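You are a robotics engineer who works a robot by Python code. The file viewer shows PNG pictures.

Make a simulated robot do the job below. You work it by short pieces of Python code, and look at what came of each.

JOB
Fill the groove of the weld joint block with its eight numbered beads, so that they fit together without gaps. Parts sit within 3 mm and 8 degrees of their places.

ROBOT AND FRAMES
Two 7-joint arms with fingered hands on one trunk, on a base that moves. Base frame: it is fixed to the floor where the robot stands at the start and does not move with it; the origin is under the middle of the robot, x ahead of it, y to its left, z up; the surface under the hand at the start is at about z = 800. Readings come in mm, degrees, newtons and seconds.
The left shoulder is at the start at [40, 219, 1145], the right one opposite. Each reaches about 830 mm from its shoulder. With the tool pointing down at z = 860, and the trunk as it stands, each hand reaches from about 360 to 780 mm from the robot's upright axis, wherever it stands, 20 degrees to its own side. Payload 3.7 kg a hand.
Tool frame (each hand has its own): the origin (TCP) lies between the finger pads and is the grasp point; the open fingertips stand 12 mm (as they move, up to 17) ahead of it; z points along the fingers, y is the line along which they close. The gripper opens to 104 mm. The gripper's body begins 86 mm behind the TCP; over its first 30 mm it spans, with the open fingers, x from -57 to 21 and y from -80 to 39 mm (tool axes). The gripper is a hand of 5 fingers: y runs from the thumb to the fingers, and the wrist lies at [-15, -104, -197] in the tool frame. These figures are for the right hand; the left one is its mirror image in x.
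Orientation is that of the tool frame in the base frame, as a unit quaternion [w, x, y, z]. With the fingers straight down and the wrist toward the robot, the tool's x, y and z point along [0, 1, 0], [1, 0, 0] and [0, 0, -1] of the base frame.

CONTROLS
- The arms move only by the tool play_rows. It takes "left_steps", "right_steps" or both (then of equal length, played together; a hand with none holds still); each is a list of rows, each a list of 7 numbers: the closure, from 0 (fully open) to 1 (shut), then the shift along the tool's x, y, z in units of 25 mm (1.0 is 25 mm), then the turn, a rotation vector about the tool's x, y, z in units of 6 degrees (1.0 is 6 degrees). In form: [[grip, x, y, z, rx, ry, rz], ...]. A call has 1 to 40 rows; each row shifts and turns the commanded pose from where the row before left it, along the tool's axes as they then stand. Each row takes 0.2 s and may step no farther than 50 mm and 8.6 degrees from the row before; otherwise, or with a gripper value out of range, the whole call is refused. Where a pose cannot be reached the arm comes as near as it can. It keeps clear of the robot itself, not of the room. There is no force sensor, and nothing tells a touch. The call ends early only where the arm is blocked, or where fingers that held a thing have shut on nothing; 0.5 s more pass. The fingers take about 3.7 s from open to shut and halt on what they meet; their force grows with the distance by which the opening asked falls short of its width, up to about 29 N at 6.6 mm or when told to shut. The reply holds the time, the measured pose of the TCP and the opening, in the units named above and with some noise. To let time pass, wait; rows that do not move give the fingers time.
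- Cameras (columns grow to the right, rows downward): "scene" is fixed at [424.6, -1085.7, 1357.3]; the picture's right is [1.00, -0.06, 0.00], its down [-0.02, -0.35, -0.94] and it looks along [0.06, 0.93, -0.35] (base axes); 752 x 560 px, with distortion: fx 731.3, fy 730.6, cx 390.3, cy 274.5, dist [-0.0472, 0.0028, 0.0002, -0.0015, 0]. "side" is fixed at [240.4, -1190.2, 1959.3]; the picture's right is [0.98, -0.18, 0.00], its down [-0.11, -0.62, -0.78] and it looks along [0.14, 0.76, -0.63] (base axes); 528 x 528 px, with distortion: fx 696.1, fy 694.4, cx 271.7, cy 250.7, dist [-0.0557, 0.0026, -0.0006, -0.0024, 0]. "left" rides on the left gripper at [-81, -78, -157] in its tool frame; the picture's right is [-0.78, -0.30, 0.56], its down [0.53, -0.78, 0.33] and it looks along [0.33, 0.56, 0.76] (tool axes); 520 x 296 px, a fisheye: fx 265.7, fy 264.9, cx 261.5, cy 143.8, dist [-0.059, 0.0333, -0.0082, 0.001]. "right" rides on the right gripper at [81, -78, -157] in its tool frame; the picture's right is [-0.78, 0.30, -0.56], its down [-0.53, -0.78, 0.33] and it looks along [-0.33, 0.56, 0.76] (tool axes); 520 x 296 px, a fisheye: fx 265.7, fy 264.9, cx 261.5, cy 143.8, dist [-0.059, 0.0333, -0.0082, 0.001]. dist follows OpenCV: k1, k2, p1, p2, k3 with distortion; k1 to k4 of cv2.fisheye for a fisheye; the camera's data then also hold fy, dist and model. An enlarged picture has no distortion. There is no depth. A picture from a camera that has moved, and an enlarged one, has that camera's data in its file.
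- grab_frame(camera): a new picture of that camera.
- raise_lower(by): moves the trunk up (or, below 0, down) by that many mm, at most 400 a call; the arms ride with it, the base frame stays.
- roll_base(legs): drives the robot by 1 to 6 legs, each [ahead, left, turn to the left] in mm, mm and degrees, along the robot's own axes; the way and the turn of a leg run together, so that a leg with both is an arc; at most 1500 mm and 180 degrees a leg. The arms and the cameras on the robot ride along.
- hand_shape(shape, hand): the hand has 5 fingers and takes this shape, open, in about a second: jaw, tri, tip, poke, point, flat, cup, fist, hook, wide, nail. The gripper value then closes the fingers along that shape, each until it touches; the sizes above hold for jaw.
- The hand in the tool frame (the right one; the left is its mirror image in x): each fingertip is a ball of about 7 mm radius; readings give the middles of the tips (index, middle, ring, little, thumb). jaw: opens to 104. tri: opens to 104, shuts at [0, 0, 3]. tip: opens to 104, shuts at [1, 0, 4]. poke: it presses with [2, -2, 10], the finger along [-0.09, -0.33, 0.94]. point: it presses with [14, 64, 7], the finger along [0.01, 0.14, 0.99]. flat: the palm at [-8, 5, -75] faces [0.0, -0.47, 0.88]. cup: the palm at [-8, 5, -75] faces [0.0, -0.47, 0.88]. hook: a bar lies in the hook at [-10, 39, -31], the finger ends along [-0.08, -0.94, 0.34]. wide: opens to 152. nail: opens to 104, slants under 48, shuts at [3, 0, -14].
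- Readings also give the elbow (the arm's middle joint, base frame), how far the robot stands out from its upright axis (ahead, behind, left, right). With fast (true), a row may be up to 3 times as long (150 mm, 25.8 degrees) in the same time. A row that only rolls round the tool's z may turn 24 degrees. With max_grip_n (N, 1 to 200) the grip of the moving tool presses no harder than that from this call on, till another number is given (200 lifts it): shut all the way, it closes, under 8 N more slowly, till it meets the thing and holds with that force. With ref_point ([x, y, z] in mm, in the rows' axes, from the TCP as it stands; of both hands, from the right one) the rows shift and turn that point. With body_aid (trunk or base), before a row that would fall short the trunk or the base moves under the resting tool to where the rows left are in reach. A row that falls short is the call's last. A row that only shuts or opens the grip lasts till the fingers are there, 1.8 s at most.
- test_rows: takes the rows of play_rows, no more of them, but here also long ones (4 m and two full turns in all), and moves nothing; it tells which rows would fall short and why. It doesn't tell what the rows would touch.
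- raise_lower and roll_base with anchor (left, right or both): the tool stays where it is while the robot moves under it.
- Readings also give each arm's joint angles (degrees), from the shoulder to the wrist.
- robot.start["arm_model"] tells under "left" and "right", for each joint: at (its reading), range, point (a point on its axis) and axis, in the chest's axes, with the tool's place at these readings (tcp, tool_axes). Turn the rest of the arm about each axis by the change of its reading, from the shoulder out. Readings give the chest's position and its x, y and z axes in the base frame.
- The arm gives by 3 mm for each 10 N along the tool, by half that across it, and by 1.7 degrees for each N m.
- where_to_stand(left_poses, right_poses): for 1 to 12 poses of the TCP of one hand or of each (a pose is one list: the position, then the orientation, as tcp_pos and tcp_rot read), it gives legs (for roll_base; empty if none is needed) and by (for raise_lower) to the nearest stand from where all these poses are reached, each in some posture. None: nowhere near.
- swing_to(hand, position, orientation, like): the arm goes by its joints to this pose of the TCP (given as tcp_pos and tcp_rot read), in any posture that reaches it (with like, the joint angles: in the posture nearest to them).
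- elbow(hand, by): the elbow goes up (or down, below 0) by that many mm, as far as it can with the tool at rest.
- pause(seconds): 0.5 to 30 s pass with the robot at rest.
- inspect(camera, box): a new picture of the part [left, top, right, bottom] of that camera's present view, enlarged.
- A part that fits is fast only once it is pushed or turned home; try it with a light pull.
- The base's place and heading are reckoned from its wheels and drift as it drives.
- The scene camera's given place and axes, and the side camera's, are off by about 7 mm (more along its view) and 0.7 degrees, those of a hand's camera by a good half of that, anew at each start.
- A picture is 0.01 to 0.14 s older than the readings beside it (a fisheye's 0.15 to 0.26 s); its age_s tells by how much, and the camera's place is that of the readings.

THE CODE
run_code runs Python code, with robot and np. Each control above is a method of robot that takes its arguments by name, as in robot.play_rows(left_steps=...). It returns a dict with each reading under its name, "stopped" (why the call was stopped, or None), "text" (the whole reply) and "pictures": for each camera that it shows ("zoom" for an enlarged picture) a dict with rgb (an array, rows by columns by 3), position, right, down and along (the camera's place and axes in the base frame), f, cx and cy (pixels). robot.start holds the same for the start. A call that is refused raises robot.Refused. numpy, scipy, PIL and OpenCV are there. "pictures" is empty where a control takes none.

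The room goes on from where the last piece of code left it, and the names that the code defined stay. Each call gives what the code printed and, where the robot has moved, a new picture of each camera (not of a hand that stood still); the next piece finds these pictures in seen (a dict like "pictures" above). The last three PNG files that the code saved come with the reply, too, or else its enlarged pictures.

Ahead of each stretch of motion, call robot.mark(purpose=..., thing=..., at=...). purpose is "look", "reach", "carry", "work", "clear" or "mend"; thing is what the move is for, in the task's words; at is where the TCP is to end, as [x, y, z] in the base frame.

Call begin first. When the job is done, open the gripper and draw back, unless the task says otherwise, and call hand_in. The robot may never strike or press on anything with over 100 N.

Request:
begin()

```text
The code runs in /workdir/runs/start0.
clock: 0.0
left_tcp_pos: [544.4, 261.0, 1058.0]
left_tcp_rot: [-0.001, 0.708, 0.706, -0.001]
left_width: 103.5
left_shape: jaw
left_fingertips: [[-5.5, 58.0, 3.3], [11.1, 58.8, 3.7], [28.8, 60.2, -0.3], [43.2, 56.6, -18.1], [0.3, -58.9, 2.6]]
left_joint angles: [67.7, 42.7, -35.0, 101.6, 51.9, -102.0, 34.2]
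left_elbow: [269.0, 425.9, 1068.9]
right_tcp_pos: [446.7, -204.3, 1095.3]
right_tcp_rot: [0.0, 0.707, 0.707, 0.0]
right_width: 103.6
right_shape: jaw
right_fingertips: [[5.5, 57.2, 3.4], [-11.5, 58.2, 4.3], [-27.8, 59.2, 0.3], [-42.8, 56.4, -19.7], [-0.6, -58.5, 1.9]]
right_joint angles: [81.4, 48.4, -47.0, 121.2, -112.5, 108.6, -122.1]
right_elbow: [261.4, -445.2, 1129.0]
trunk travel left (down, up): [-382.0, 90.0]
robot x, y, heading: [-1.8, -1.4, -0.0]
stands out: [621.0, 355.0, 505.0, 522.0]
chest position: [1.7, -0.3, 1143.7]
chest axes: [[1.0, 0.0, -0.0022], [0.0, 1.0, -0.0001], [0.0022, 0.0001, 1.0]]
at 0 s; pictures: scene, right, left, side
```

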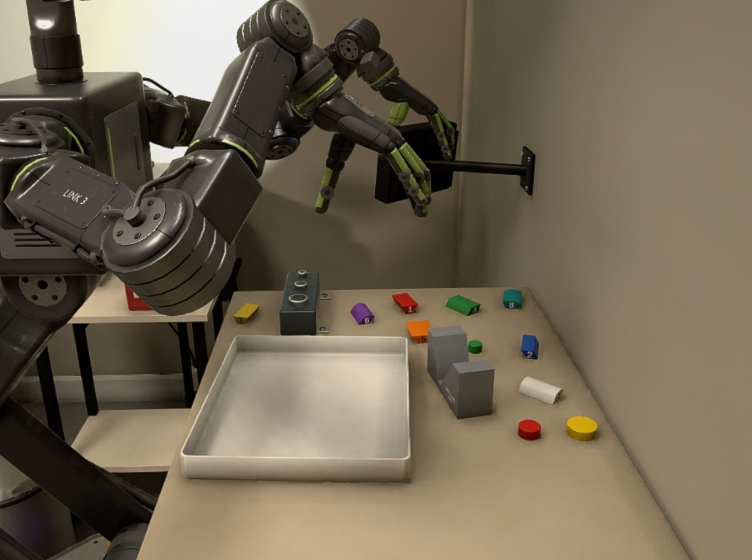

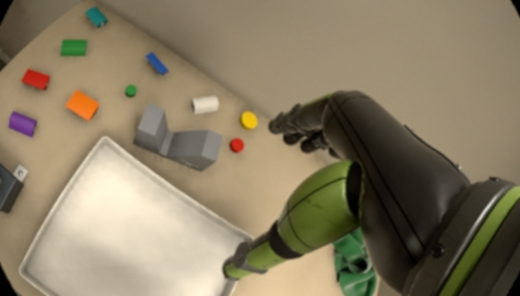

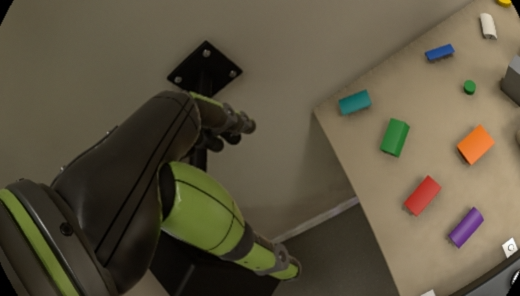

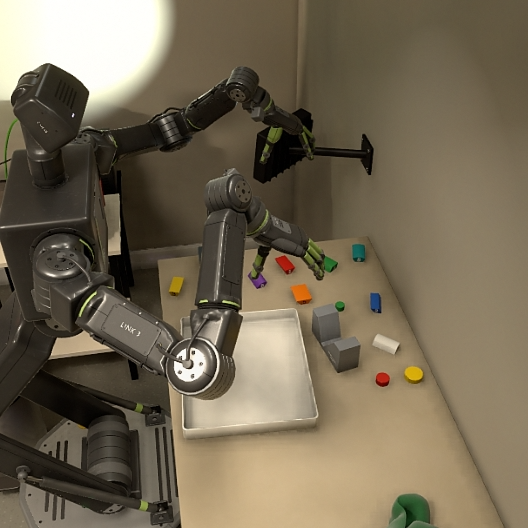

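```python
import cv2, json
from PIL import Image
print(robot.start.keys())
for k,v in robot.start['pictures'].items():
    print(k,{a:b for a,b in v.items() if a!='rgb'})
print(robot.start['arm_model'])
def save(img,name):
    Image.fromarray(np.asarray(img).astype(np.uint8)).save(name)
r=robot.inspect(camera='scene',box=[400,310,520,430]); z=r['pictures']['zoom']; print(z['rgb'].shape,{a:b for a,b in z.items() if a!='rgb'}); print(r['text'])
r=robot.inspect(camera='scene',box=[340,270,460,360])
r=robot.inspect(camera='scene',box=[440,275,560,365])
```

```text
dict_keys(['stopped', 'text', 'clock', 'left_tcp_pos', 'left_tcp_rot', 'left_width', 'left_shape', 'left_fingertips', 'left_joint angles', 'left_elbow', 'right_tcp_pos', 'right_tcp_rot', 'right_width', 'right_shape', 'right_fingertips', 'right_joint angles', 'right_elbow', 'trunk travel left (down, up)', 'robot x, y, heading', 'stands out', 'chest position', 'chest axes', 'pictures', 'arm_model'])
scene {'position': array([  424.6, -1085.7,  1357.3]), 'right': array([ 0.9981, -0.061 ,  0.    ]), 'down': array([-0.0216, -0.3535, -0.9352]), 'along': array([ 0.057 ,  0.9335, -0.3541]), 'f': 731.3, 'cx': 390.3, 'cy': 274.5, 'fy': 730.6, 'dist': array([-0.0472,  0.0028,  0.0002, -0.0015,  0.    ]), 'model': 'radial', 'age_s': 0.029}
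right {'position': array([ 369.7, -122.6, 1251. ]), 'right': array([ 0.297 , -0.7763,  0.556 ]), 'down': array([-0.778 , -0.5343, -0.3305]), 'along': array([ 0.5536, -0.3344, -0.7626]), 'f': 265.7, 'cx': 261.5, 'cy': 143.8, 'fy': 264.9, 'dist': array([-0.059 ,  0.0333, -0.0082,  0.001 ]), 'model': 'fisheye', 'age_s': 0.206}
left {'position': array([ 466.7,  179.9, 1215.9]), 'right': array([-0.2969, -0.7759, -0.5566]), 'down': array([-0.777 ,  0.5351, -0.3315]), 'along': array([ 0.555 ,  0.334 , -0.7618]), 'f': 265.7, 'cx': 261.5, 'cy': 143.8, 'fy': 264.9, 'dist': array([-0.059 ,  0.0333, -0.0082,  0.001 ]), 'model': 'fisheye', 'age_s': 0.205}
side {'position': array([  240.4, -1190.2,  1959.3]), 'right': array([ 0.9839, -0.1785,  0.    ]), 'down': array([-0.1124, -0.6195, -0.7769]), 'along': array([ 0.1387,  0.7645, -0.6296]), 'f': 696.1, 'cx': 271.7, 'cy': 250.7, 'fy': 694.4, 'dist': array([-0.0557,  0.0026, -0.0006, -0.0024,  0.    ]), 'model': 'radial', 'age_s': 0.047}
{'left': {'at': [67.72, 42.66, -34.99, 101.57, 51.94, -102.05, 34.15], 'range': [[-66.0, 170.0], [-23.0, 147.0], [-147.0, 147.0], [2.0, 144.0], [-164.0, 164.0], [-115.0, 115.0], [-172.0, 172.0]], 'point': [[37.5, 150.5, 0.7], [37.5, 219.0, 0.7], [102.3, 283.5, -25.7], [266.9, 425.6, -75.0], [331.5, 385.7, -16.6], [434.8, 276.4, 114.0], [468.0, 276.4, 70.1]], 'axis': [[0.0, -1.0, -0.0001], [0.377, -0.0001, 0.9262], [-0.6812, -0.6776, 0.2772], [0.298, -0.6025, -0.7404], [-0.5185, 0.5491, -0.6555], [-0.4473, -0.8275, -0.3393], [-0.6045, 0.0001, 0.7966]], 'slides': [False, False, False, False, False, False, False], 'tcp': [539.9, 261.3, -82.9], 'tool_axes': [[0.0001, 1.0, 0.0], [1.0, -0.0001, 0.0033], [0.0033, 0.0, -1.0]]}, 'right': {'at': [81.38, 48.38, -46.99, 121.2, -112.48, 108.62, -122.1], 'range': [[-66.0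, 170.0], [-23.0, 147.0], [-147.0, 147.0], [2.0, 144.0], [-164.0, 164.0], [-115.0, 115.0], [-172.0, 172.0]], 'point': [[37.5, -150.7, 0.7], [37.5, -219.2, 0.7], [100.0, -290.4, -8.7], [258.7, -446.6, -18.6], [296.1, -379.2, 38.2], [337.6, -219.4, 149.5], [370.8, -219.4, 105.7]], 'axis': [[0.0, -1.0, -0.0001], [-0.1478, 0.0001, -0.989], [0.6569, -0.7475, -0.0982], [-0.3962, -0.4531, 0.7985], [0.2083, 0.8027, 0.5589], [-0.6748, 0.5316, -0.512], [0.6045, 0.0, -0.7966]], 'slides': [False, False, False, False, False, False, False], 'tcp': [442.7, -204.4, -47.4], 'tool_axes': [[0.0002, 1.0, 0.0001], [1.0, -0.0002, 0.0033], [0.0033, 0.0001, -1.0]]}}
(561, 752, 3) {'position': array([  424.6, -1085.7,  1357.3]), 'right': array([ 0.9981, -0.061 ,  0.    ]), 'down': array([-0.0216, -0.3535, -0.9352]), 'along': array([ 0.057 ,  0.9335, -0.3541]), 'f': 3398.3, 'cx': 50.4, 'cy': -165.4, 'age_s': 0.029}
4.65 times; it has an f, cx and cy of its own
at 0 s; pictures: 002_zoom.png, 003_zoom.png, 004_zoom.png
```

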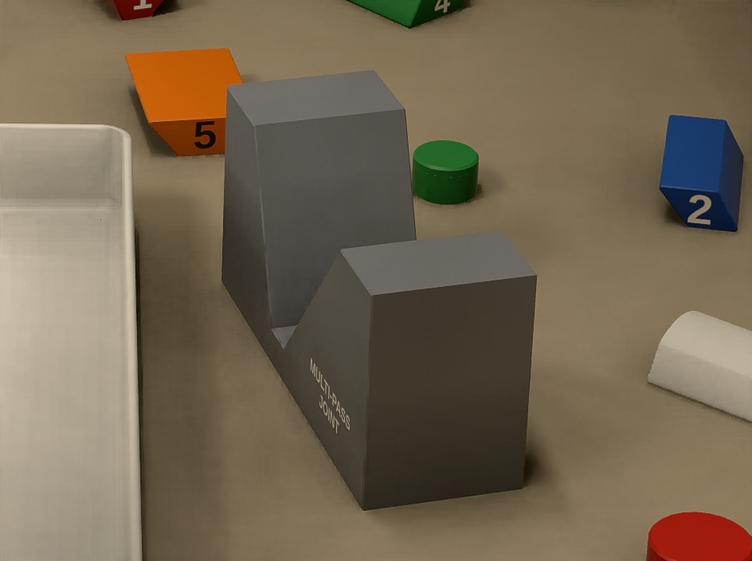

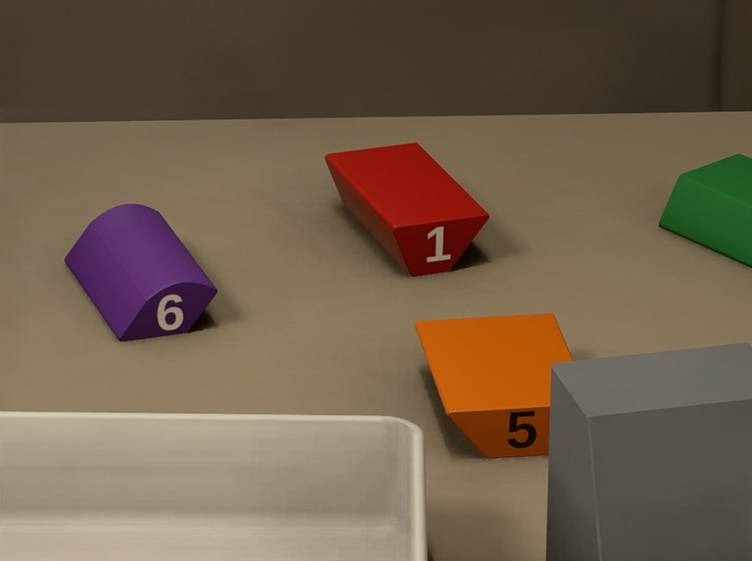

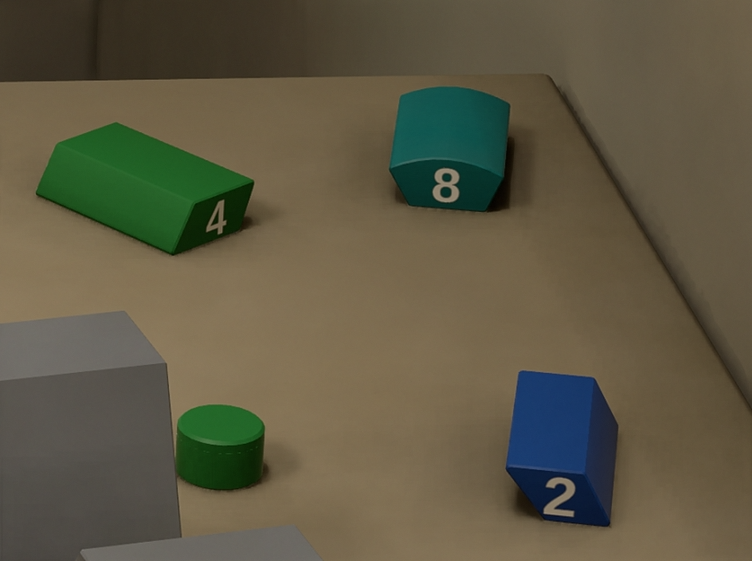

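```python
Z={}
def zoom(cam,cx,cy,w=None,h=None,key=None):
    W,H={'scene':(752,560),'side':(528,528),'left':(520,296),'right':(520,296)}[cam]
    if w is None: w=W/6
    if h is None: h=w*H/W
    box=[int(round(cx-w/2)),int(round(cy-h/2)),int(round(cx+w/2)),int(round(cy+h/2))]
    r=robot.inspect(camera=cam,box=box)
    z=r['pictures']['zoom']
    if key: Z[key]=z
    return z
zoom('scene',250,312,key='s3')
zoom('scene',540,385,key='s7')
zoom('side',340,335,w=100,key='dB')
```

```text
at 0 s; pictures: 005_zoom.png, 006_zoom.png, 007_zoom.png
```

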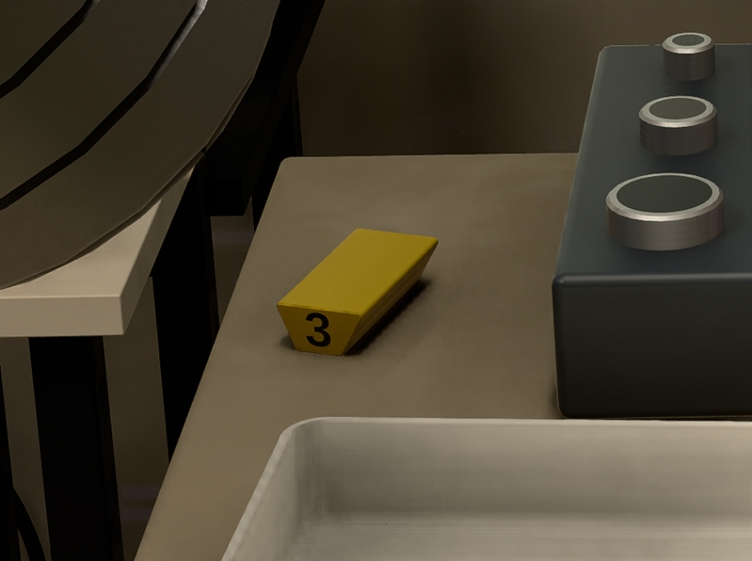

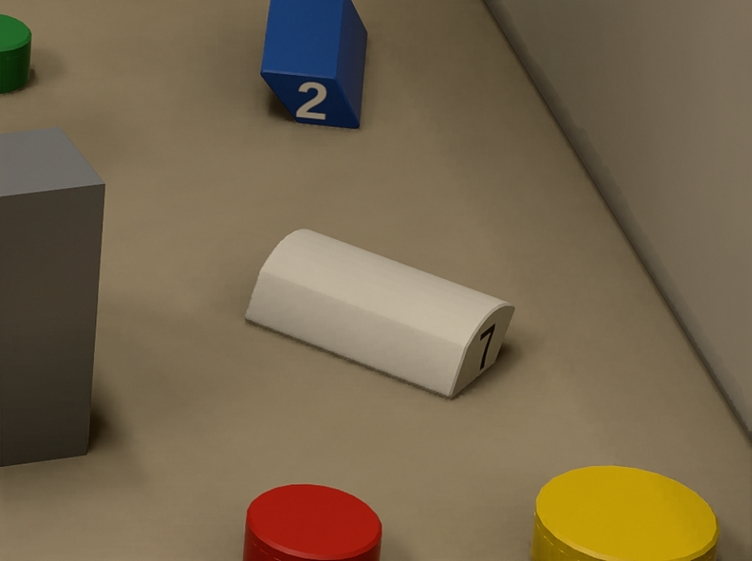

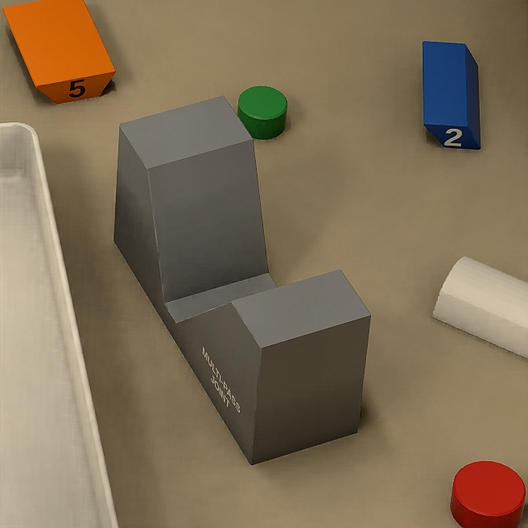

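```python
zoom('side',280,280,key='d156')
zoom('side',350,275,key='d482')
zoom('side',385,345,key='d7')
```

```text
at 0 s; pictures: 008_zoom.png, 009_zoom.png, 010_zoom.png
```

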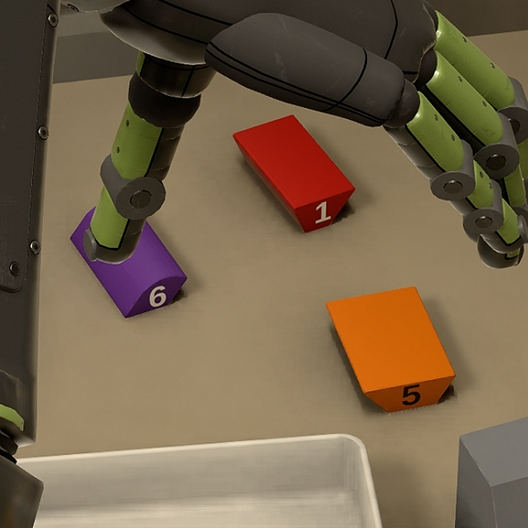

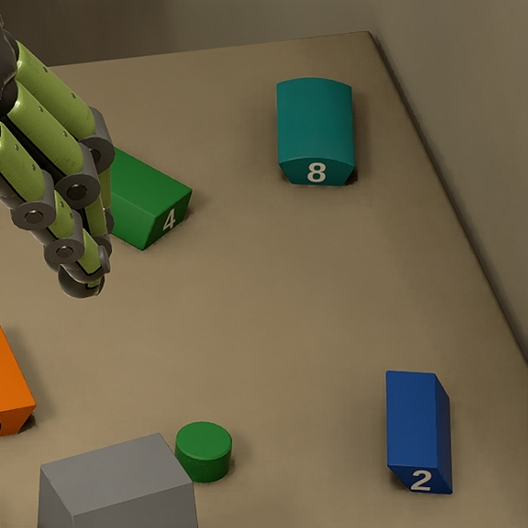

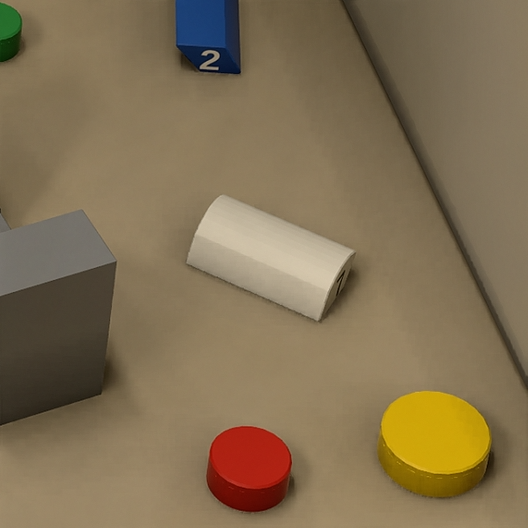

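```python
zoom('right',180,130,w=130,key='rB')
zoom('right',75,75,w=200,key='r1')
zoom('left',425,160,w=190,h=190,key='l1')
for k in ['rB','r1','l1']:
    print(Z[k]['rgb'].shape,{a:b for a,b in Z[k].items() if a!='rgb'})
```

```text
Traceback (most recent call last):
  File "code4", line 3, in <module>
    zoom('right',75,75,w=200,key='r1')
    ~~~~^^^^^^^^^^^^^^^^^^^^^^^^^^^^^^
  File "code2", line 8, in zoom
    r=robot.inspect(camera=cam,box=box)
Refused: -25 is not a number from 0 to 520
at 0 s; pictures: 011_zoom.png
```

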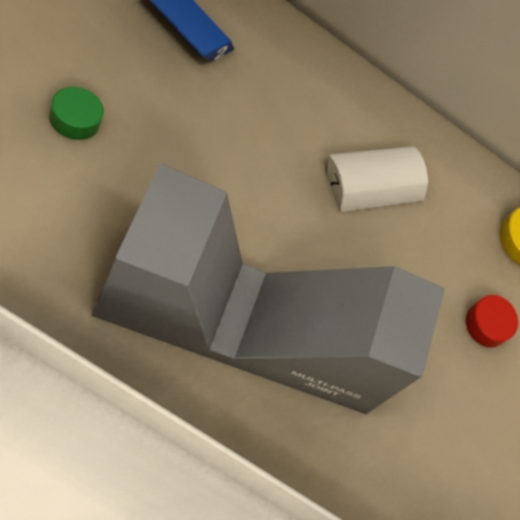

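```python
def zoom(cam,cx,cy,w=None,h=None,key=None):
    W,H={'scene':(752,560),'side':(528,528),'left':(520,296),'right':(520,296)}[cam]
    if w is None: w=W/6
    if h is None: h=w*H/W if cam in('scene','side') else w
    box=[max(0,int(round(cx-w/2))),max(0,int(round(cy-h/2))),min(W,int(round(cx+w/2))),min(H,int(round(cy+h/2)))]
    r=robot.inspect(camera=cam,box=box)
    z=r['pictures']['zoom']; z['cam']=cam
    if key: Z[key]=z
    return z
zoom('right',55,95,w=105,key='r1')
zoom('left',450,185,w=115,key='l1')
zoom('left',400,100,w=125,key='l2')
for k in ['rB','r1','l1']:
    print(Z[k]['rgb'].shape,{a:b for a,b in Z[k].items() if a!='rgb'})
```

```text
(520, 520, 3) {'position': array([ 369.7, -122.6, 1251. ]), 'right': array([ 0.297 , -0.7763,  0.556 ]), 'down': array([-0.778 , -0.5343, -0.3305]), 'along': array([ 0.5536, -0.3344, -0.7626]), 'f': 903.4, 'cx': 576.0, 'cy': 314.6, 'age_s': 0.206}
(520, 520, 3) {'position': array([ 369.7, -122.6, 1251. ]), 'right': array([ 0.297 , -0.7763,  0.556 ]), 'down': array([-0.778 , -0.5343, -0.3305]), 'along': array([ 0.5536, -0.3344, -0.7626]), 'f': 469.9, 'cx': 832.8, 'cy': 417.6, 'age_s': 0.206, 'cam': 'right'}
(520, 520, 3) {'position': array([ 466.7,  179.9, 1215.9]), 'right': array([-0.2969, -0.7759, -0.5566]), 'down': array([-0.777 ,  0.5351, -0.3315]), 'along': array([ 0.555 ,  0.334 , -0.7618]), 'f': 511.5, 'cx': -278.3, 'cy': 123.7, 'age_s': 0.205, 'cam': 'left'}
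at 0 s; pictures: 012_zoom.png, 013_zoom.png, 014_zoom.png
```

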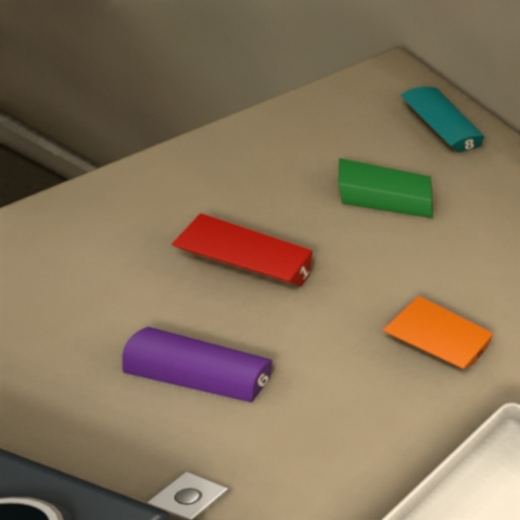

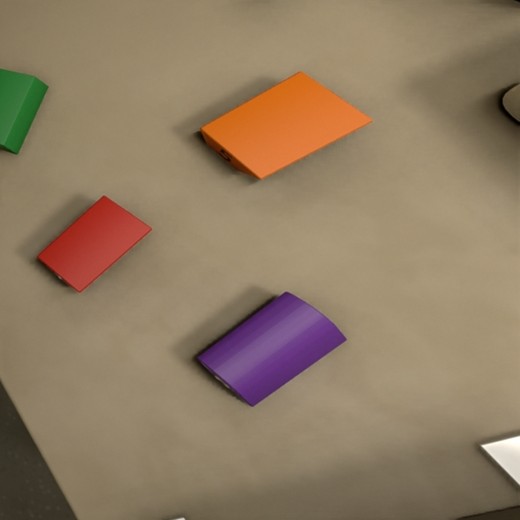

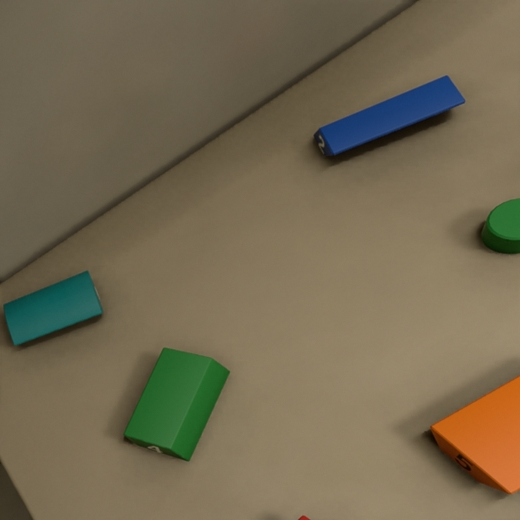

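```python
from scipy.spatial.transform import Rotation as Rot
from scipy.optimize import least_squares
def zb(cam,box,key):
    z=robot.inspect(camera=cam,box=box)['pictures']['zoom']; z['cam']=cam; Z[key]=z; return z
zb('scene',[400,310,520,430],'sB'); zb('scene',[340,270,460,360],'s156'); zb('scene',[440,275,560,365],'s482')
for k in Z:
    if 'cam' not in Z[k]: Z[k]['cam']={'s':'scene','d':'side','r':'right','l':'left'}[k[0]]
def Rc(z): return np.array([z['right'],z['down'],z['along']])
def ray(z,uv):
    d=np.array([(uv[0]-z['cx'])/z['f'],(uv[1]-z['cy'])/z['f'],1.])@Rc(z); return np.array(z['position']),d/np.linalg.norm(d)
def hit(z,uv,h):
    o,d=ray(z,uv); return o+d*(h-o[2])/d[2]
def tri(obs):
    A=np.zeros((3,3));b=np.zeros(3)
    for k,uv in obs:
        o,d=ray(Z[k],uv); M=np.eye(3)-np.outer(d,d); A+=M;b+=M@o
    P=np.linalg.solve(A,b)
    return P,[round(float(np.linalg.norm(np.cross(P-ray(Z[k],uv)[0],ray(Z[k],uv)[1]))),1) for k,uv in obs]
B={'ft-':[(227,87),(120,125),(117,259)],'ft+':[(375,70),(224,96),(162,165)],'fi-':[(255,125),(148,168),(188,284)],'fi+':[(406,109),(253,138),(227,192)],
'fb-':[(222,281),(114,243),(94,315)],'fr-':[(272,329),(165,303),(210,348)],'nr-':[(283,348),(176,322),(236,357)],'ni-':[(342,250),(232,302),(369,357)],'ni+':[(503,232),(341,270),(394,267)],
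'nt-':[(372,295),(261,347),(421,376)],'nt+':[(537,276),(371,315),(443,288)],'nb-':[(364,510),(252,464),(367,412)]}
np.set_printoptions(precision=1,suppress=True)
for n,o in B.items():
    print(n,*tri(list(zip(['sB','dB','rB'],o))))
for k,uv in [('sB',(364,510)),('dB',(252,464)),('rB',(367,412))]: print(hit(Z[k],uv,800))
save(np.zeros((8,8,3)),'x.png')
```

```text
ft- [535.8 -91.5 883. ] [10.5, 8.4, 4.6]
ft+ [584.3 -82.5 882.9] [11.7, 8.2, 5.4]
fi- [ 542.  -118.5  882.2] [10.3, 8.4, 4.2]
fi+ [ 590.6 -109.4  881.8] [11.3, 7.9, 5.0]
fb- [536.  -92.1 812.7] [10.0, 9.1, 3.7]
fr- [ 546.5 -141.6  822.3] [9.5, 7.8, 3.7]
nr- [ 548.6 -153.7  822.5] [9.2, 7.7, 3.4]
ni- [ 558.2 -199.1  879.8] [10.2, 7.4, 4.3]
ni+ [ 607.3 -189.6  878.9] [11.0, 7.2, 4.9]
nt- [ 563.7 -225.   879. ] [9.6, 7.1, 3.9]
nt+ [ 612.7 -215.9  878.3] [10.6, 7.1, 4.5]
nb- [ 564.2 -225.7  808.6] [8.6, 6.8, 3.2]
[ 574.1 -200.6  800. ]
[ 561.8 -225.9  800. ]
[ 564.8 -226.   800. ]
at 0 s; pictures: x.png
```

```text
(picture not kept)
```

```python
zoom('scene',372,185,key='sF')
zoom('scene',420,150,key='sFl')
zoom('side',288,255,key='dF')
```

```text
at 0 s; pictures: 018_zoom.png, 019_zoom.png, 020_zoom.png
```

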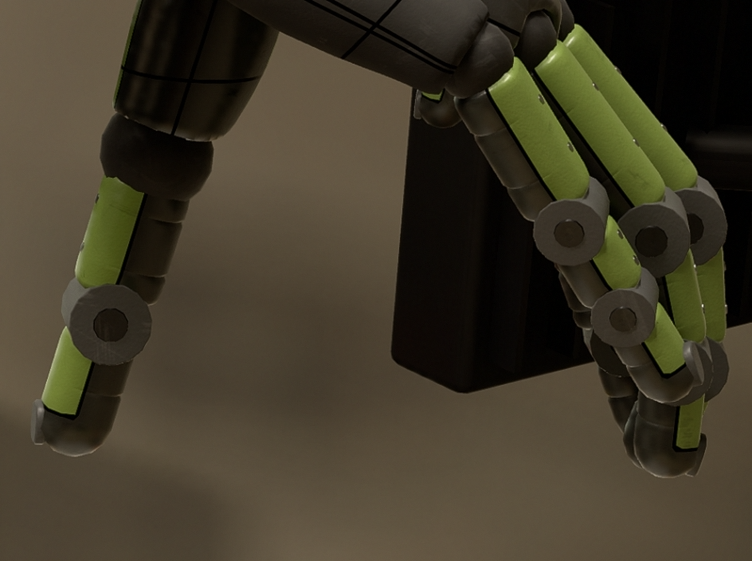

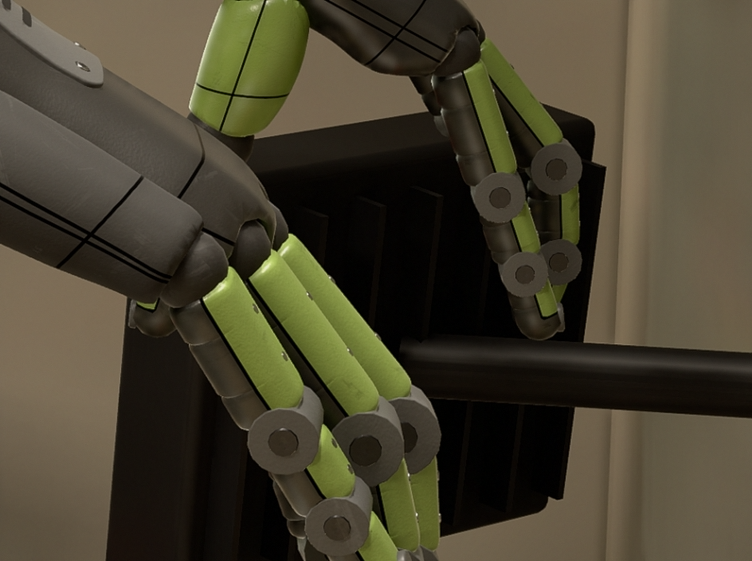

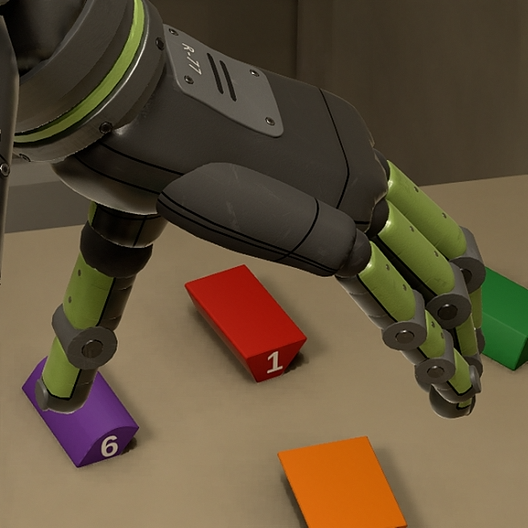

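```python
zoom('side',288,140,key='dFl')
zoom('right',270,195,w=190,key='rF')
zoom('left',255,195,w=190,key='lF')
```

```text
at 0 s; pictures: 021_zoom.png, 022_zoom.png, 023_zoom.png
```

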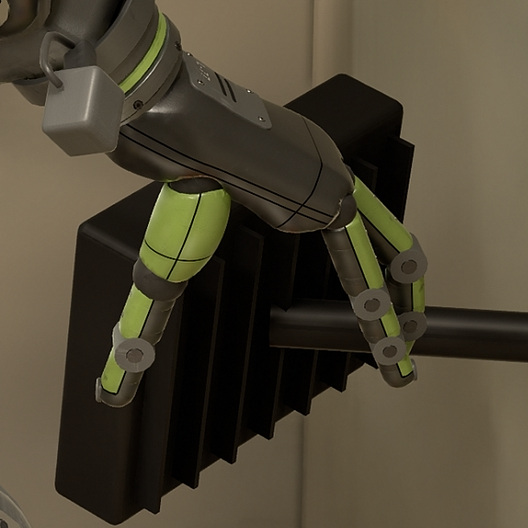

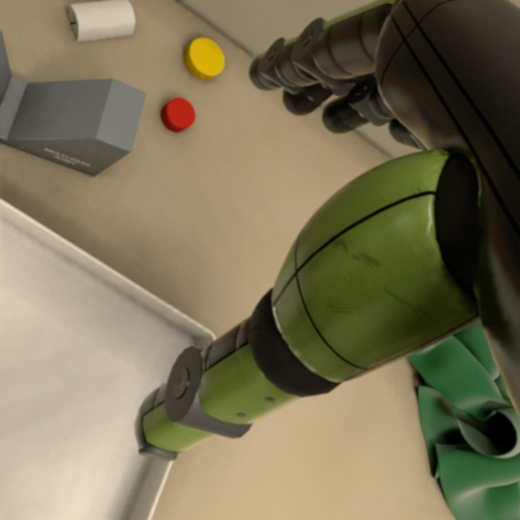

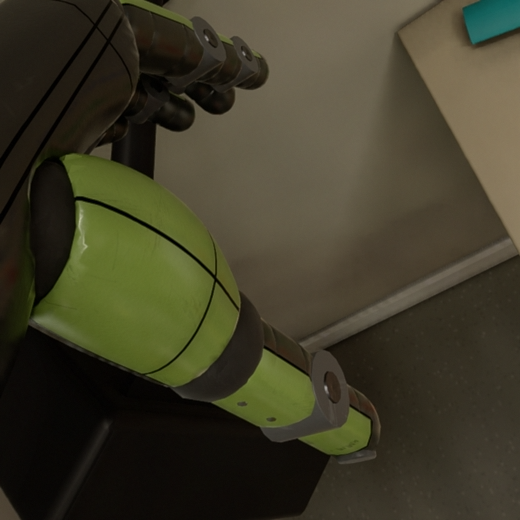

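```python
zoom('side',180,285,key='d3')
S0=robot.start
def quat2R(q): return Rot.from_quat([q[1],q[2],q[3],q[0]]).as_matrix()
def R2quat(R):
    q=Rot.from_matrix(R).as_quat(); return [float(q[3]),float(q[0]),float(q[1]),float(q[2])]
def tips(S,h): return np.array(S[h+'_tcp_pos'])+np.array(S[h+'_fingertips'])@quat2R(S[h+'_tcp_rot']).T
CAMS=['scene','side','left','right']
CE={c:np.zeros(6) for c in CAMS}   # shift in cam axes (mm), rotvec in cam axes (deg)
def camfix(z,ce=None):
    e=(ce or CE)[z['cam']]; R=Rc(z)
    U,_,Vt=np.linalg.svd(R); R=U@Vt
    return np.array(z['position'])+e[:3]@R, Rot.from_rotvec(np.radians(e[3:])).as_matrix()@R
def proj(z,P,ce=None):
    o,R=camfix(z,ce); q=(np.atleast_2d(P)-o)@R.T
    if z.get('model')=='fisheye':
        r=np.hypot(q[:,0],q[:,1]); th=np.arctan2(r,q[:,2]); k=z['dist']; td=th*(1+k[0]*th**2+k[1]*th**4+k[2]*th**6+k[3]*th**8)
        return np.c_[z['f']*td*q[:,0]/r+z['cx'],z['fy']*td*q[:,1]/r+z['cy']]
    x=q[:,0]/q[:,2];y=q[:,1]/q[:,2]
    if z.get('model')=='radial':
        k=z['dist'];r2=x*x+y*y;s=1+k[0]*r2+k[1]*r2*r2
        return np.c_[z['f']*(x*s+2*k[2]*x*y+k[3]*(r2+2*x*x))+z['cx'],z['fy']*(y*s+k[2]*(r2+2*y*y)+2*k[3]*x*y)+z['cy']]
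    return np.c_[z['f']*x+z['cx'],z['f']*y+z['cy']]
def ray(z,uv):
    o,R=camfix(z); d=np.array([(uv[0]-z['cx'])/z['f'],(uv[1]-z['cy'])/z['f'],1.])@R; return o,d/np.linalg.norm(d)
TR_,TL_=tips(S0,'right'),tips(S0,'left')
KN=[('sF',TR_[4],(76,421)),('sF',TR_[2],(668,442)),('sFl',TL_[4],(154,313)),('sFl',TL_[0],(538,315)),('dF',TR_[4],(63,388)),('dF',TR_[2],(452,394)),('dFl',TL_[4],(117,390)),('dFl',TL_[0],(398,370)),
('rF',TR_[0],(268,73)),('rF',TR_[1],(300,98)),('rF',TR_[2],(340,116)),('rF',TR_[4],(163,430)),('lF',TL_[0],(252,72)),('lF',TL_[1],(218,98)),('lF',TL_[2],(178,114)),('lF',TL_[4],(355,434))]
for k,P,uv in KN: print(k,proj(Z[k],P)[0],uv)
OB={1:{'s156':dict(fBL=(411,275),fBR=(451,270),fTR=(489,216),fTL=(393,228),bTL=(325,155),bTR=(417,143)),
 'd156':dict(fBL=(305,232),fBR=(332,223),fTR=(355,190),fTL=(292,208),bTL=(232,134),bTR=(294,114)),
 'l1':dict(fTR=(105,195),fTL=(152,230),bTR=(38,258),bTL=(81,292)),'r1':dict(bTR=(201,213),bTL=(172,244),fTR=(312,250),fTL=(289,282))},
5:{'s156':dict(fTL=(447,413),fBL=(486,457),bTL=(416,321),bTR=(554,314)),'d156':dict(fTL=(363,392),fTR=(455,375),fBL=(387,412),fBR=(437,403),bTL=(326,302),bTR=(415,287)),
 'l1':dict(fTR=(301,71),fTL=(373,121),bTR=(201,129),bTL=(261,179)),'r1':dict(bTR=(419,296),bTL=(385,330),fTR=(492,333),fTL=(464,367))},
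6:{'s156':dict(fBL=(120,340),fBR=(190,334),fTR=(217,291),fTL=(146,302),bBL=(65,260)),'d156':dict(fBL=(127,318),fBR=(172,303),fTR=(187,279),bBL=(70,238)),'l1':dict(fBL=(347,339),fTR=(287,292),bTR=(197,357),bBL=(252,406))},
4:{'s482':dict(fBL=(173,253),fBR=(242,229),fTR=(254,181),fTL=(193,203),bBL=(36,193),bTL=(56,144),bTR=(117,123)),'d482':dict(fBL=(143,250),fBR=(186,218),fTR=(192,189),fTL=(155,218)),
 'l2':dict(fTR=(163,348),fTL=(212,358),fBL=(229,372),bTR=(124,437),bTL=(172,449),bBL=(189,461))},
8:{'s482':dict(fBL=(409,206),fBR=(487,210),fTR=(503,177),fTL=(389,169),bTL=(400,97),bTR=(510,104)),'d482':dict(fBL=(290,183),fBR=(345,185),fTR=(355,167),fTL=(278,164),bTL=(277,84),bTR=(351,87)),'l2':dict(fTR=(88,271),fTL=(102,315),bTR=(4,305),bTL=(15,346))},
2:{'s482':dict(fBL=(544,520),fBR=(610,526),fTR=(585,474),fTL=(506,468),bTL=(520,371),bTR=(594,377),bBR=(618,427)),'d482':dict(fBL=(410,491),fBR=(453,494),fTR=(438,467),fTL=(388,465),bTL=(387,371),bTR=(435,373),bBR=(449,400)),'l2':dict(fTR=(447,75),fTL=(465,101),bTR=(320,128),bTL=(334,154))},
3:{'s3':dict(fBL=(296,350),fBR=(342,355),fTR=(361,314),fTL=(276,304),bTL=(357,229),bTR=(438,238))},
7:{'s7':dict(fBL=(452,397),fBR=(496,362),fTR=(515,307),fTL=(466,347),bBL=(245,318),bTL=(260,270)),'d7':dict(fBL=(320,320),fTR=(355,252),bBL=(187,262))}}
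```

```text
sF [ 56.6 510.2] (76, 421)
sF [625.9 530.7] (668, 442)
sFl [131.4 401.9] (154, 313)
sFl [501.4 404.4] (538, 315)
dF [ 69.7 382.6] (63, 388)
dF [452.  390.7] (452, 394)
dFl [122.4 382.3] (117, 390)
dFl [401.7 365.6] (398, 370)
rF [262.4  80.3] (268, 73)
rF [295.8 103.9] (300, 98)
rF [334.5 121.2] (340, 116)
rF [164.3 421.3] (163, 430)
lF [255.7  79.9] (252, 72)
lF [222.6 102.6] (218, 98)
lF [181.3 120.8] (178, 114)
lF [356.5 420.2] (355, 434)
at 0 s; pictures: 024_zoom.png
```

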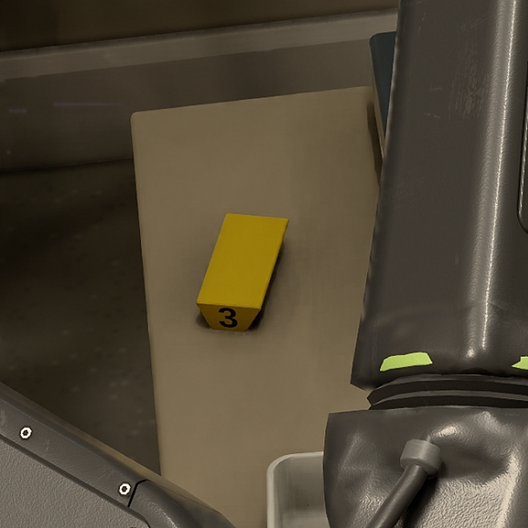

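```python
OB[3]['d3']=dict(fBL=(210,327),fBR=(246,330),fTR=(260,308),fTL=(197,303),bTL=(226,213),bTR=(288,218))
# object frame: centre (x,y), yaw = direction of u (right seen from the front); axis a = front->back = u rotated +90
def oframe(x,y,yaw,z0):
    c,s=np.cos(np.radians(yaw)),np.sin(np.radians(yaw)); T=np.eye(4); T[:3,0]=[c,s,0];T[:3,1]=[-s,c,0];T[:3,3]=[x,y,z0]; return T
def ap(T,p): return np.asarray(p,float)@T[:3,:3].T+T[:3,3]
def beadpt(p,n,z0,L):
    x,y,yaw,wb,tl,tr,h=p
    u,v={'BL':(-wb/2,0),'BR':(wb/2,0),'TR':(tr,h),'TL':(tl,h)}[n[1:]]
    return ap(oframe(x,y,yaw,z0),[u,-L/2 if n[0]=='f' else L/2,v])
def blockpt(p,n,z0):
    x,y,yaw,W,H,Lb,wr,hr,wt=p   # front = label face; u>0 = 'near' (-y)
    sg=1 if n[0]=='n' else -1
    u,v={'t':(W/2,H),'i':(wt/2,H),'b':(W/2,0),'r':(wr/2,hr)}[n[1]]
    return ap(oframe(x,y,yaw,z0),[sg*u,-Lb/2 if n[2]=='-' else Lb/2,v])
BO=[(k,n,uv) for n,o in B.items() for k,uv in zip(['sB','dB','rB'],o)]+[('sB','nb+',(523,488)),('dB','nb+',(358,432)),('dB','fr+',(268,273)),('rB','fr+',(243,263)),('rB','nr+',(266,273))]
ids=list(range(1,9))
x0=[0]*24+[800,50]+[575,-155,-78,137,70,50,12,12,82]
for i in ids:
    k=[k for k in OB[i] if k[0]=='s'][0]; o=OB[i][k]
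    f=hit(Z[k],o['fTL'],815); b=hit(Z[k],o.get('bTL',o.get('bBL')),815); a=b-f
    x0+=[(f[0]+b[0])/2,(f[1]+b[1])/2,np.degrees(np.arctan2(a[1],a[0]))-90,18,-12,12,15]
def unpack(x):
    return {c:x[6*i:6*i+6] for i,c in enumerate(CAMS)},x[24],x[25],x[26:35],{i:x[35+7*j:42+7*j] for j,i in enumerate(ids)}
SIG={'scene':[5,5,10,.5,.5,.5],'side':[5,5,10,.5,.5,.5],'left':[3,3,5,.3,.3,.3],'right':[3,3,5,.3,.3,.3]}
def res(x):
    ce,z0,L,bp,bs=unpack(x); r=[]
    for c in CAMS: r+=list(ce[c]/SIG[c])
    r.append((z0-800)/5)
    for k,P,uv in KN: r+=list((proj(Z[k],P,ce)[0]-uv)/3.5)
    for k,n,uv in BO: r+=list((proj(Z[k],blockpt(bp,n,z0),ce)[0]-uv)/1.2)
    for i in ids:
        for k,o in OB[i].items():
            for n,uv in o.items(): r+=list((proj(Z[k],beadpt(bs[i],n,z0,L),ce)[0]-uv)/1.2)
    return np.array(r)
sol=least_squares(res,np.array(x0,float),loss='soft_l1')
ce,z0,L,bp,bs=unpack(sol.x)
np.set_printoptions(precision=2,suppress=True,linewidth=150)
sd=np.sqrt(np.diag(np.linalg.inv(sol.jac.T@sol.jac)))
print(ce,z0,L,bp,sep='\n'); 
for i in ids: print(i,bs[i])
print(np.sqrt(np.mean(sol.fun**2)),np.abs(sol.fun).max()); print(sd[:42])
print(sol.fun[25:25+32].reshape(-1,2)*3.5)
```

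```text
{'scene': array([-5.72,  3.59, 29.3 ,  0.83,  0.07,  0.34]), 'side': array([-0.43,  2.58,  3.68, -0.19, -0.07, -0.15]), 'left': array([ 0.66,  0.47,  5.99,  0.17, -0.07,  0.34]), 'right': array([-0.63,  0.26,  0.29,  0.03,  0.18,  0.01])}
800.7205954419578
55.614663235045185
[ 573.28 -150.56  -78.99  138.91   70.29   49.53   16.37   19.17   83.53]
1 [516.69 147.    16.72  12.46 -12.05  17.3   15.36]
2 [712.13 -32.27 -16.08  16.51 -18.38   1.03  13.87]
3 [239.3  117.49 -16.97  14.58 -12.09  14.18  13.72]
4 [622.38 137.01  37.21  28.59  -6.89  18.45  13.5 ]
5 [537.86  32.2    4.09  20.77 -20.77  17.37  13.7 ]
6 [437.52 108.66  15.11  20.58  -2.52  18.11  10.73]
7 [ 688.46 -167.27   46.78   21.47   -5.99   18.24   11.46]
8 [720.3  161.95 -14.81  22.85 -17.74  15.16  10.56]
2.621001340335622 24.225338404147674
[1.55 1.13 3.34 0.06 0.08 0.07 2.47 2.51 4.44 0.09 0.09 0.1  0.92 1.14 1.12 0.16 0.2  0.13 1.16 1.43 1.52 0.18 0.2  0.12 1.08 0.19 0.64 0.77 0.13
 0.52 0.35 0.26 1.26 0.47 0.57 0.66 0.9  0.32 0.47 0.36 0.37 0.28]
[[ 1.22 -4.31]
 [-1.29 -1.13]
 [ 3.38 -0.74]
 [-1.69  2.07]
 [ 3.06  0.57]
 [-2.57  1.7 ]
 [-0.11 -1.41]
 [-1.44  1.27]
 [-1.99  6.24]
 [-0.6   4.9 ]
 [-1.85  4.23]
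 [ 5.38 -9.61]
 [ 0.68  3.77]
 [ 0.61  0.97]
 [-1.84  3.41]
 [-0.8  -5.49]]
at 0 s; pictures: none, as the robot has not moved
```

```python
CE.update(ce)
for n,o in B.items():
    P,e=tri(list(zip(['sB','dB','rB'],o))); print(n,P,e, np.linalg.inv(oframe(*bp[:3],z0))[:3]@np.r_[P,1])
for i in ids:
    for k,o in OB[i].items():
        print(i,k,{n:tuple(np.round(proj(Z[k],beadpt(bs[i],n,z0,L),ce)[0]-uv,1).tolist()) for n,uv in o.items()})
```

```text
ft- [535.54 -87.   871.  ] [0.0, 0.2, 0.2] [-69.6  -24.9   70.28]
ft+ [583.97 -78.07 871.49] [0.4, 0.1, 0.5] [-69.12  24.34  70.77]
fi- [ 541.46 -114.9   871.29] [0.2, 0.1, 0.2] [-41.08 -24.42  70.57]
fi+ [ 589.84 -105.81  871.34] [0.2, 0.2, 0.2] [-40.77  24.8   70.62]
fb- [535.58 -87.74 800.91] [0.4, 0.6, 0.4] [-68.87 -25.01   0.19]
fr- [ 545.61 -138.59  812.39] [0.1, 0.2, 0.1] [-17.03 -24.87  11.67]
nr- [ 547.62 -150.99  813.02] [0.3, 0.2, 0.3] [ -4.48 -25.26  12.3 ]
ni- [ 556.83 -197.25  871.47] [0.4, 0.1, 0.4] [ 42.69 -25.06  70.75]
ni+ [ 605.57 -187.52  870.9 ] [0.3, 0.1, 0.5] [42.44 24.64 70.18]
nt- [ 562.08 -223.42  871.43] [0.1, 0.1, 0.1] [ 69.38 -24.9   70.71]
nt+ [ 610.69 -214.05  870.92] [0.1, 0.1, 0.2] [69.47 24.6  70.2 ]
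nb- [ 562.55 -223.93  801.28] [0.2, 0.2, 0.1] [ 69.97 -24.54   0.56]
1 s156 {'fBL': (-0.1, -0.0), 'fBR': (0.4, -1.1), 'fTR': (-0.7, -1.3), 'fTL': (-0.5, 0.6), 'bTL': (0.0, 0.8), 'bTR': (0.9, -0.1)}
1 d156 {'fBL': (0.2, 0.1), 'fBR': (-0.9, 0.3), 'fTR': (-0.3, -2.0), 'fTL': (1.5, 0.6), 'bTL': (0.9, 0.0), 'bTR': (-0.9, 0.3)}
1 l1 {'fTR': (0.0, 0.8), 'fTL': (1.1, -0.4), 'bTR': (-0.3, -1.3), 'bTL': (-0.5, 1.1)}
1 r1 {'bTR': (-0.2, -0.4), 'bTL': (-0.4, 0.7), 'fTR': (0.4, 0.2), 'fTL': (0.9, -0.8)}
2 s482 {'fBL': (-0.3, -0.7), 'fBR': (0.1, 0.5), 'fTR': (0.3, 0.3), 'fTL': (1.0, -1.9), 'bTL': (-0.7, -0.3), 'bTR': (0.3, 1.3), 'bBR': (0.0, 1.5)}
2 d482 {'fBL': (0.7, 0.5), 'fBR': (-0.6, 0.3), 'fTR': (-0.5, 0.8), 'fTL': (0.2, -0.5), 'bTL': (-0.5, -0.6), 'bTR': (-0.5, 0.5), 'bBR': (0.1, -0.2)}
2 l2 {'fTR': (-0.1, 0.3), 'fTL': (0.5, 0.0), 'bTR': (-0.8, 0.5), 'bTL': (-0.5, -0.5)}
3 s3 {'fBL': (-0.5, -0.6), 'fBR': (0.2, -0.3), 'fTR': (0.2, 0.1), 'fTL': (0.7, 0.6), 'bTL': (-0.6, 0.1), 'bTR': (-0.0, -0.1)}
3 d3 {'fBL': (0.8, 1.0), 'fBR': (-0.2, 0.7), 'fTR': (-0.5, -0.9), 'fTL': (-0.8, -0.8), 'bTL': (0.6, 0.2), 'bTR': (0.4, -0.1)}
4 s482 {'fBL': (0.3, 0.8), 'fBR': (0.2, -1.8), 'fTR': (0.4, -0.3), 'fTL': (0.5, 0.8), 'bBL': (0.2, -0.2), 'bTL': (-0.3, 0.2), 'bTR': (-0.6, -0.6)}
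4 d482 {'fBL': (0.0, 0.0), 'fBR': (-1.4, -0.0), 'fTR': (0.4, 0.3), 'fTL': (0.5, -0.5)}
4 l2 {'fTR': (0.9, 0.0), 'fTL': (0.7, 0.8), 'fBL': (0.4, -0.2), 'bTR': (-0.1, -1.8), 'bTL': (-0.6, 0.9), 'bBL': (-0.1, 0.7)}
5 s156 {'fTL': (0.3, -0.7), 'fBL': (-0.4, 0.1), 'bTL': (-0.5, 0.7), 'bTR': (-0.4, 0.7)}
5 d156 {'fTL': (0.7, -0.4), 'fTR': (-0.2, 0.2), 'fBL': (0.7, 0.0), 'fBR': (0.0, 0.1), 'bTL': (0.1, -0.0), 'bTR': (0.1, -0.6)}
5 l1 {'fTR': (0.1, 0.5), 'fTL': (0.2, -0.2), 'bTR': (-0.4, -0.9), 'bTL': (-0.1, -0.1)}
5 r1 {'bTR': (0.1, -0.6), 'bTL': (-1.7, -0.3), 'fTR': (1.5, 0.4), 'fTL': (-0.3, 0.9)}
6 s156 {'fBL': (-0.7, 0.5), 'fBR': (0.5, -3.3), 'fTR': (0.3, 1.0), 'fTL': (-0.1, -0.4), 'bBL': (0.5, 0.9)}
6 d156 {'fBL': (-1.6, -0.5), 'fBR': (-1.6, 0.2), 'fTR': (0.3, -0.6), 'bBL': (0.8, 0.2)}
6 l1 {'fBL': (-0.5, -0.3), 'fTR': (0.0, -0.9), 'bTR': (0.9, 1.0), 'bBL': (0.0, 0.1)}
7 s7 {'fBL': (0.1, 0.4), 'fBR': (-0.8, -1.0), 'fTR': (-0.6, 0.0), 'fTL': (-0.0, 0.3), 'bBL': (1.8, 0.5), 'bTL': (0.1, -0.2)}
7 d7 {'fBL': (-0.1, 0.4), 'fTR': (0.8, -0.2), 'bBL': (-0.5, -0.2)}
8 s482 {'fBL': (-0.5, -2.7), 'fBR': (0.5, 0.0), 'fTR': (0.1, 1.0), 'fTL': (-0.1, -0.6), 'bTL': (-0.2, -0.9), 'bTR': (-0.2, 1.1)}
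8 d482 {'fBL': (1.3, -0.1), 'fBR': (-0.9, 0.4), 'fTR': (-0.2, 0.0), 'fTL': (0.4, -0.6), 'bTL': (-0.4, -0.0), 'bTR': (0.2, 0.4)}
8 l2 {'fTR': (0.1, -0.1), 'fTL': (0.9, -1.9), 'bTR': (-0.5, 0.1), 'bTL': (-0.4, 0.0)}
at 0 s; pictures: none, as the robot has not moved
```

```python
def blockpt(p,n,z0):
    x,y,yaw,W,H,Lb,rl,rr,hr,tl,tr=p
    nr=n[0]=='n'
    u,v={'t':(W/2 if nr else -W/2,H),'i':(tr if nr else tl,H),'b':(W/2 if nr else -W/2,0),'r':(rr if nr else rl,hr)}[n[1]]
    return ap(oframe(x,y,yaw,z0),[u,-Lb/2 if n[2]=='-' else Lb/2,v])
def unpack(x):
    return {c:x[6*i:6*i+6] for i,c in enumerate(CAMS)},x[24],x[25],x[26:37],{i:x[37+7*j:44+7*j] for j,i in enumerate(ids)}
x0=np.r_[sol.x[:32],-17,-4.5,12,-41,42.6,sol.x[35:]]
KN0=KN; KN=KN0[:8]
sol=least_squares(res,x0,loss='soft_l1')
ce,z0,L,bp,bs=unpack(sol.x); CE.update(ce)
print(ce,z0,L,bp,sep='\n'); 
for i in ids: print(i,bs[i])
print(np.sqrt(np.mean(sol.fun**2)),np.abs(sol.fun).max()); print(np.sqrt(np.diag(np.linalg.inv(sol.jac.T@sol.jac)))[:40])
def rect(z,T,a,ur=(-26,26),vr=(-4,22),s=12,grid=5):
    us=np.arange(ur[0],ur[1],1/s); vs=np.arange(vr[1],vr[0],-1/s); U,V=np.meshgrid(us,vs)
    uv=proj(z,ap(T,np.c_[U.ravel(),np.full(U.size,a),V.ravel()])).reshape(*U.shape,2).astype(np.float32)
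    im=cv2.remap(np.ascontiguousarray(z['rgb']),uv[...,0],uv[...,1],cv2.INTER_CUBIC)
    im=(255*(im/255.)**0.6).astype(np.uint8)
    if grid:
        for u in np.arange(np.ceil(ur[0]/grid)*grid,ur[1],grid):
            for v in np.arange(np.ceil(vr[0]/grid)*grid,vr[1],grid):
                cv2.circle(im,(int(round((u-ur[0])*s)),int(round((vr[1]-v)*s))),2 if (u==0 or v==0) else 1,(255,255,255),-1)
    return im
SK={1:'s156',2:'s482',3:'s3',4:'s482',5:'d156',6:'s156',7:'s7',8:'s482'}
ims=[rect(Z[SK[i]],oframe(*bs[i][:3],z0),-L/2) for i in ids]
save(np.vstack([np.hstack(ims[j:j+2]) for j in (0,2)]),'a.png')
save(np.vstack([np.hstack(ims[j:j+2]) for j in (4,6)]),'b.png')
```

```text
{'scene': array([-5.91,  4.12, 30.56,  0.78,  0.06,  0.33]), 'side': array([ 0.2 ,  4.07,  5.36, -0.25, -0.05, -0.19]), 'left': array([ 1.38, -0.37,  4.88,  0.17,  0.02,  0.25]), 'right': array([-0.06,  0.17, -0.47,  0.04,  0.16,  0.  ])}
801.7492149209203
55.56332114373586
[ 572.87 -151.07  -79.03  138.83   70.38   49.33  -17.13   -4.99   11.58  -40.91   42.5 ]
1 [516.55 146.48  16.69  12.44 -12.03  17.27  15.37]
2 [711.55 -32.78 -16.11  16.47 -18.34   1.04  13.77]
3 [239.59 117.2  -16.97  14.56 -12.07  14.16  13.69]
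4 [622.06 136.39  37.15  28.51  -6.89  18.41  13.52]
5 [537.63  31.74   4.06  20.72 -20.73  17.35  13.66]
6 [437.49 108.2   15.08  20.57  -2.5   18.06  10.71]
7 [ 687.8  -167.78   46.73   21.4    -5.92   18.26   11.39]
8 [719.79 161.23 -14.84  22.81 -17.7   15.15  10.61]
0.5961846262261228 3.056104944765072
[1.58 1.13 3.97 0.06 0.09 0.07 2.48 2.56 5.39 0.1  0.09 0.1  1.9  1.81 1.48 0.19 0.22 0.16 1.79 1.69 1.57 0.19 0.2  0.13 1.44 0.24 0.72 1.51 0.13
 0.6  0.39 0.26 0.37 0.45 0.37 0.35 0.36 0.72 1.93 0.32]
at 0 s; pictures: a.png, b.png
```

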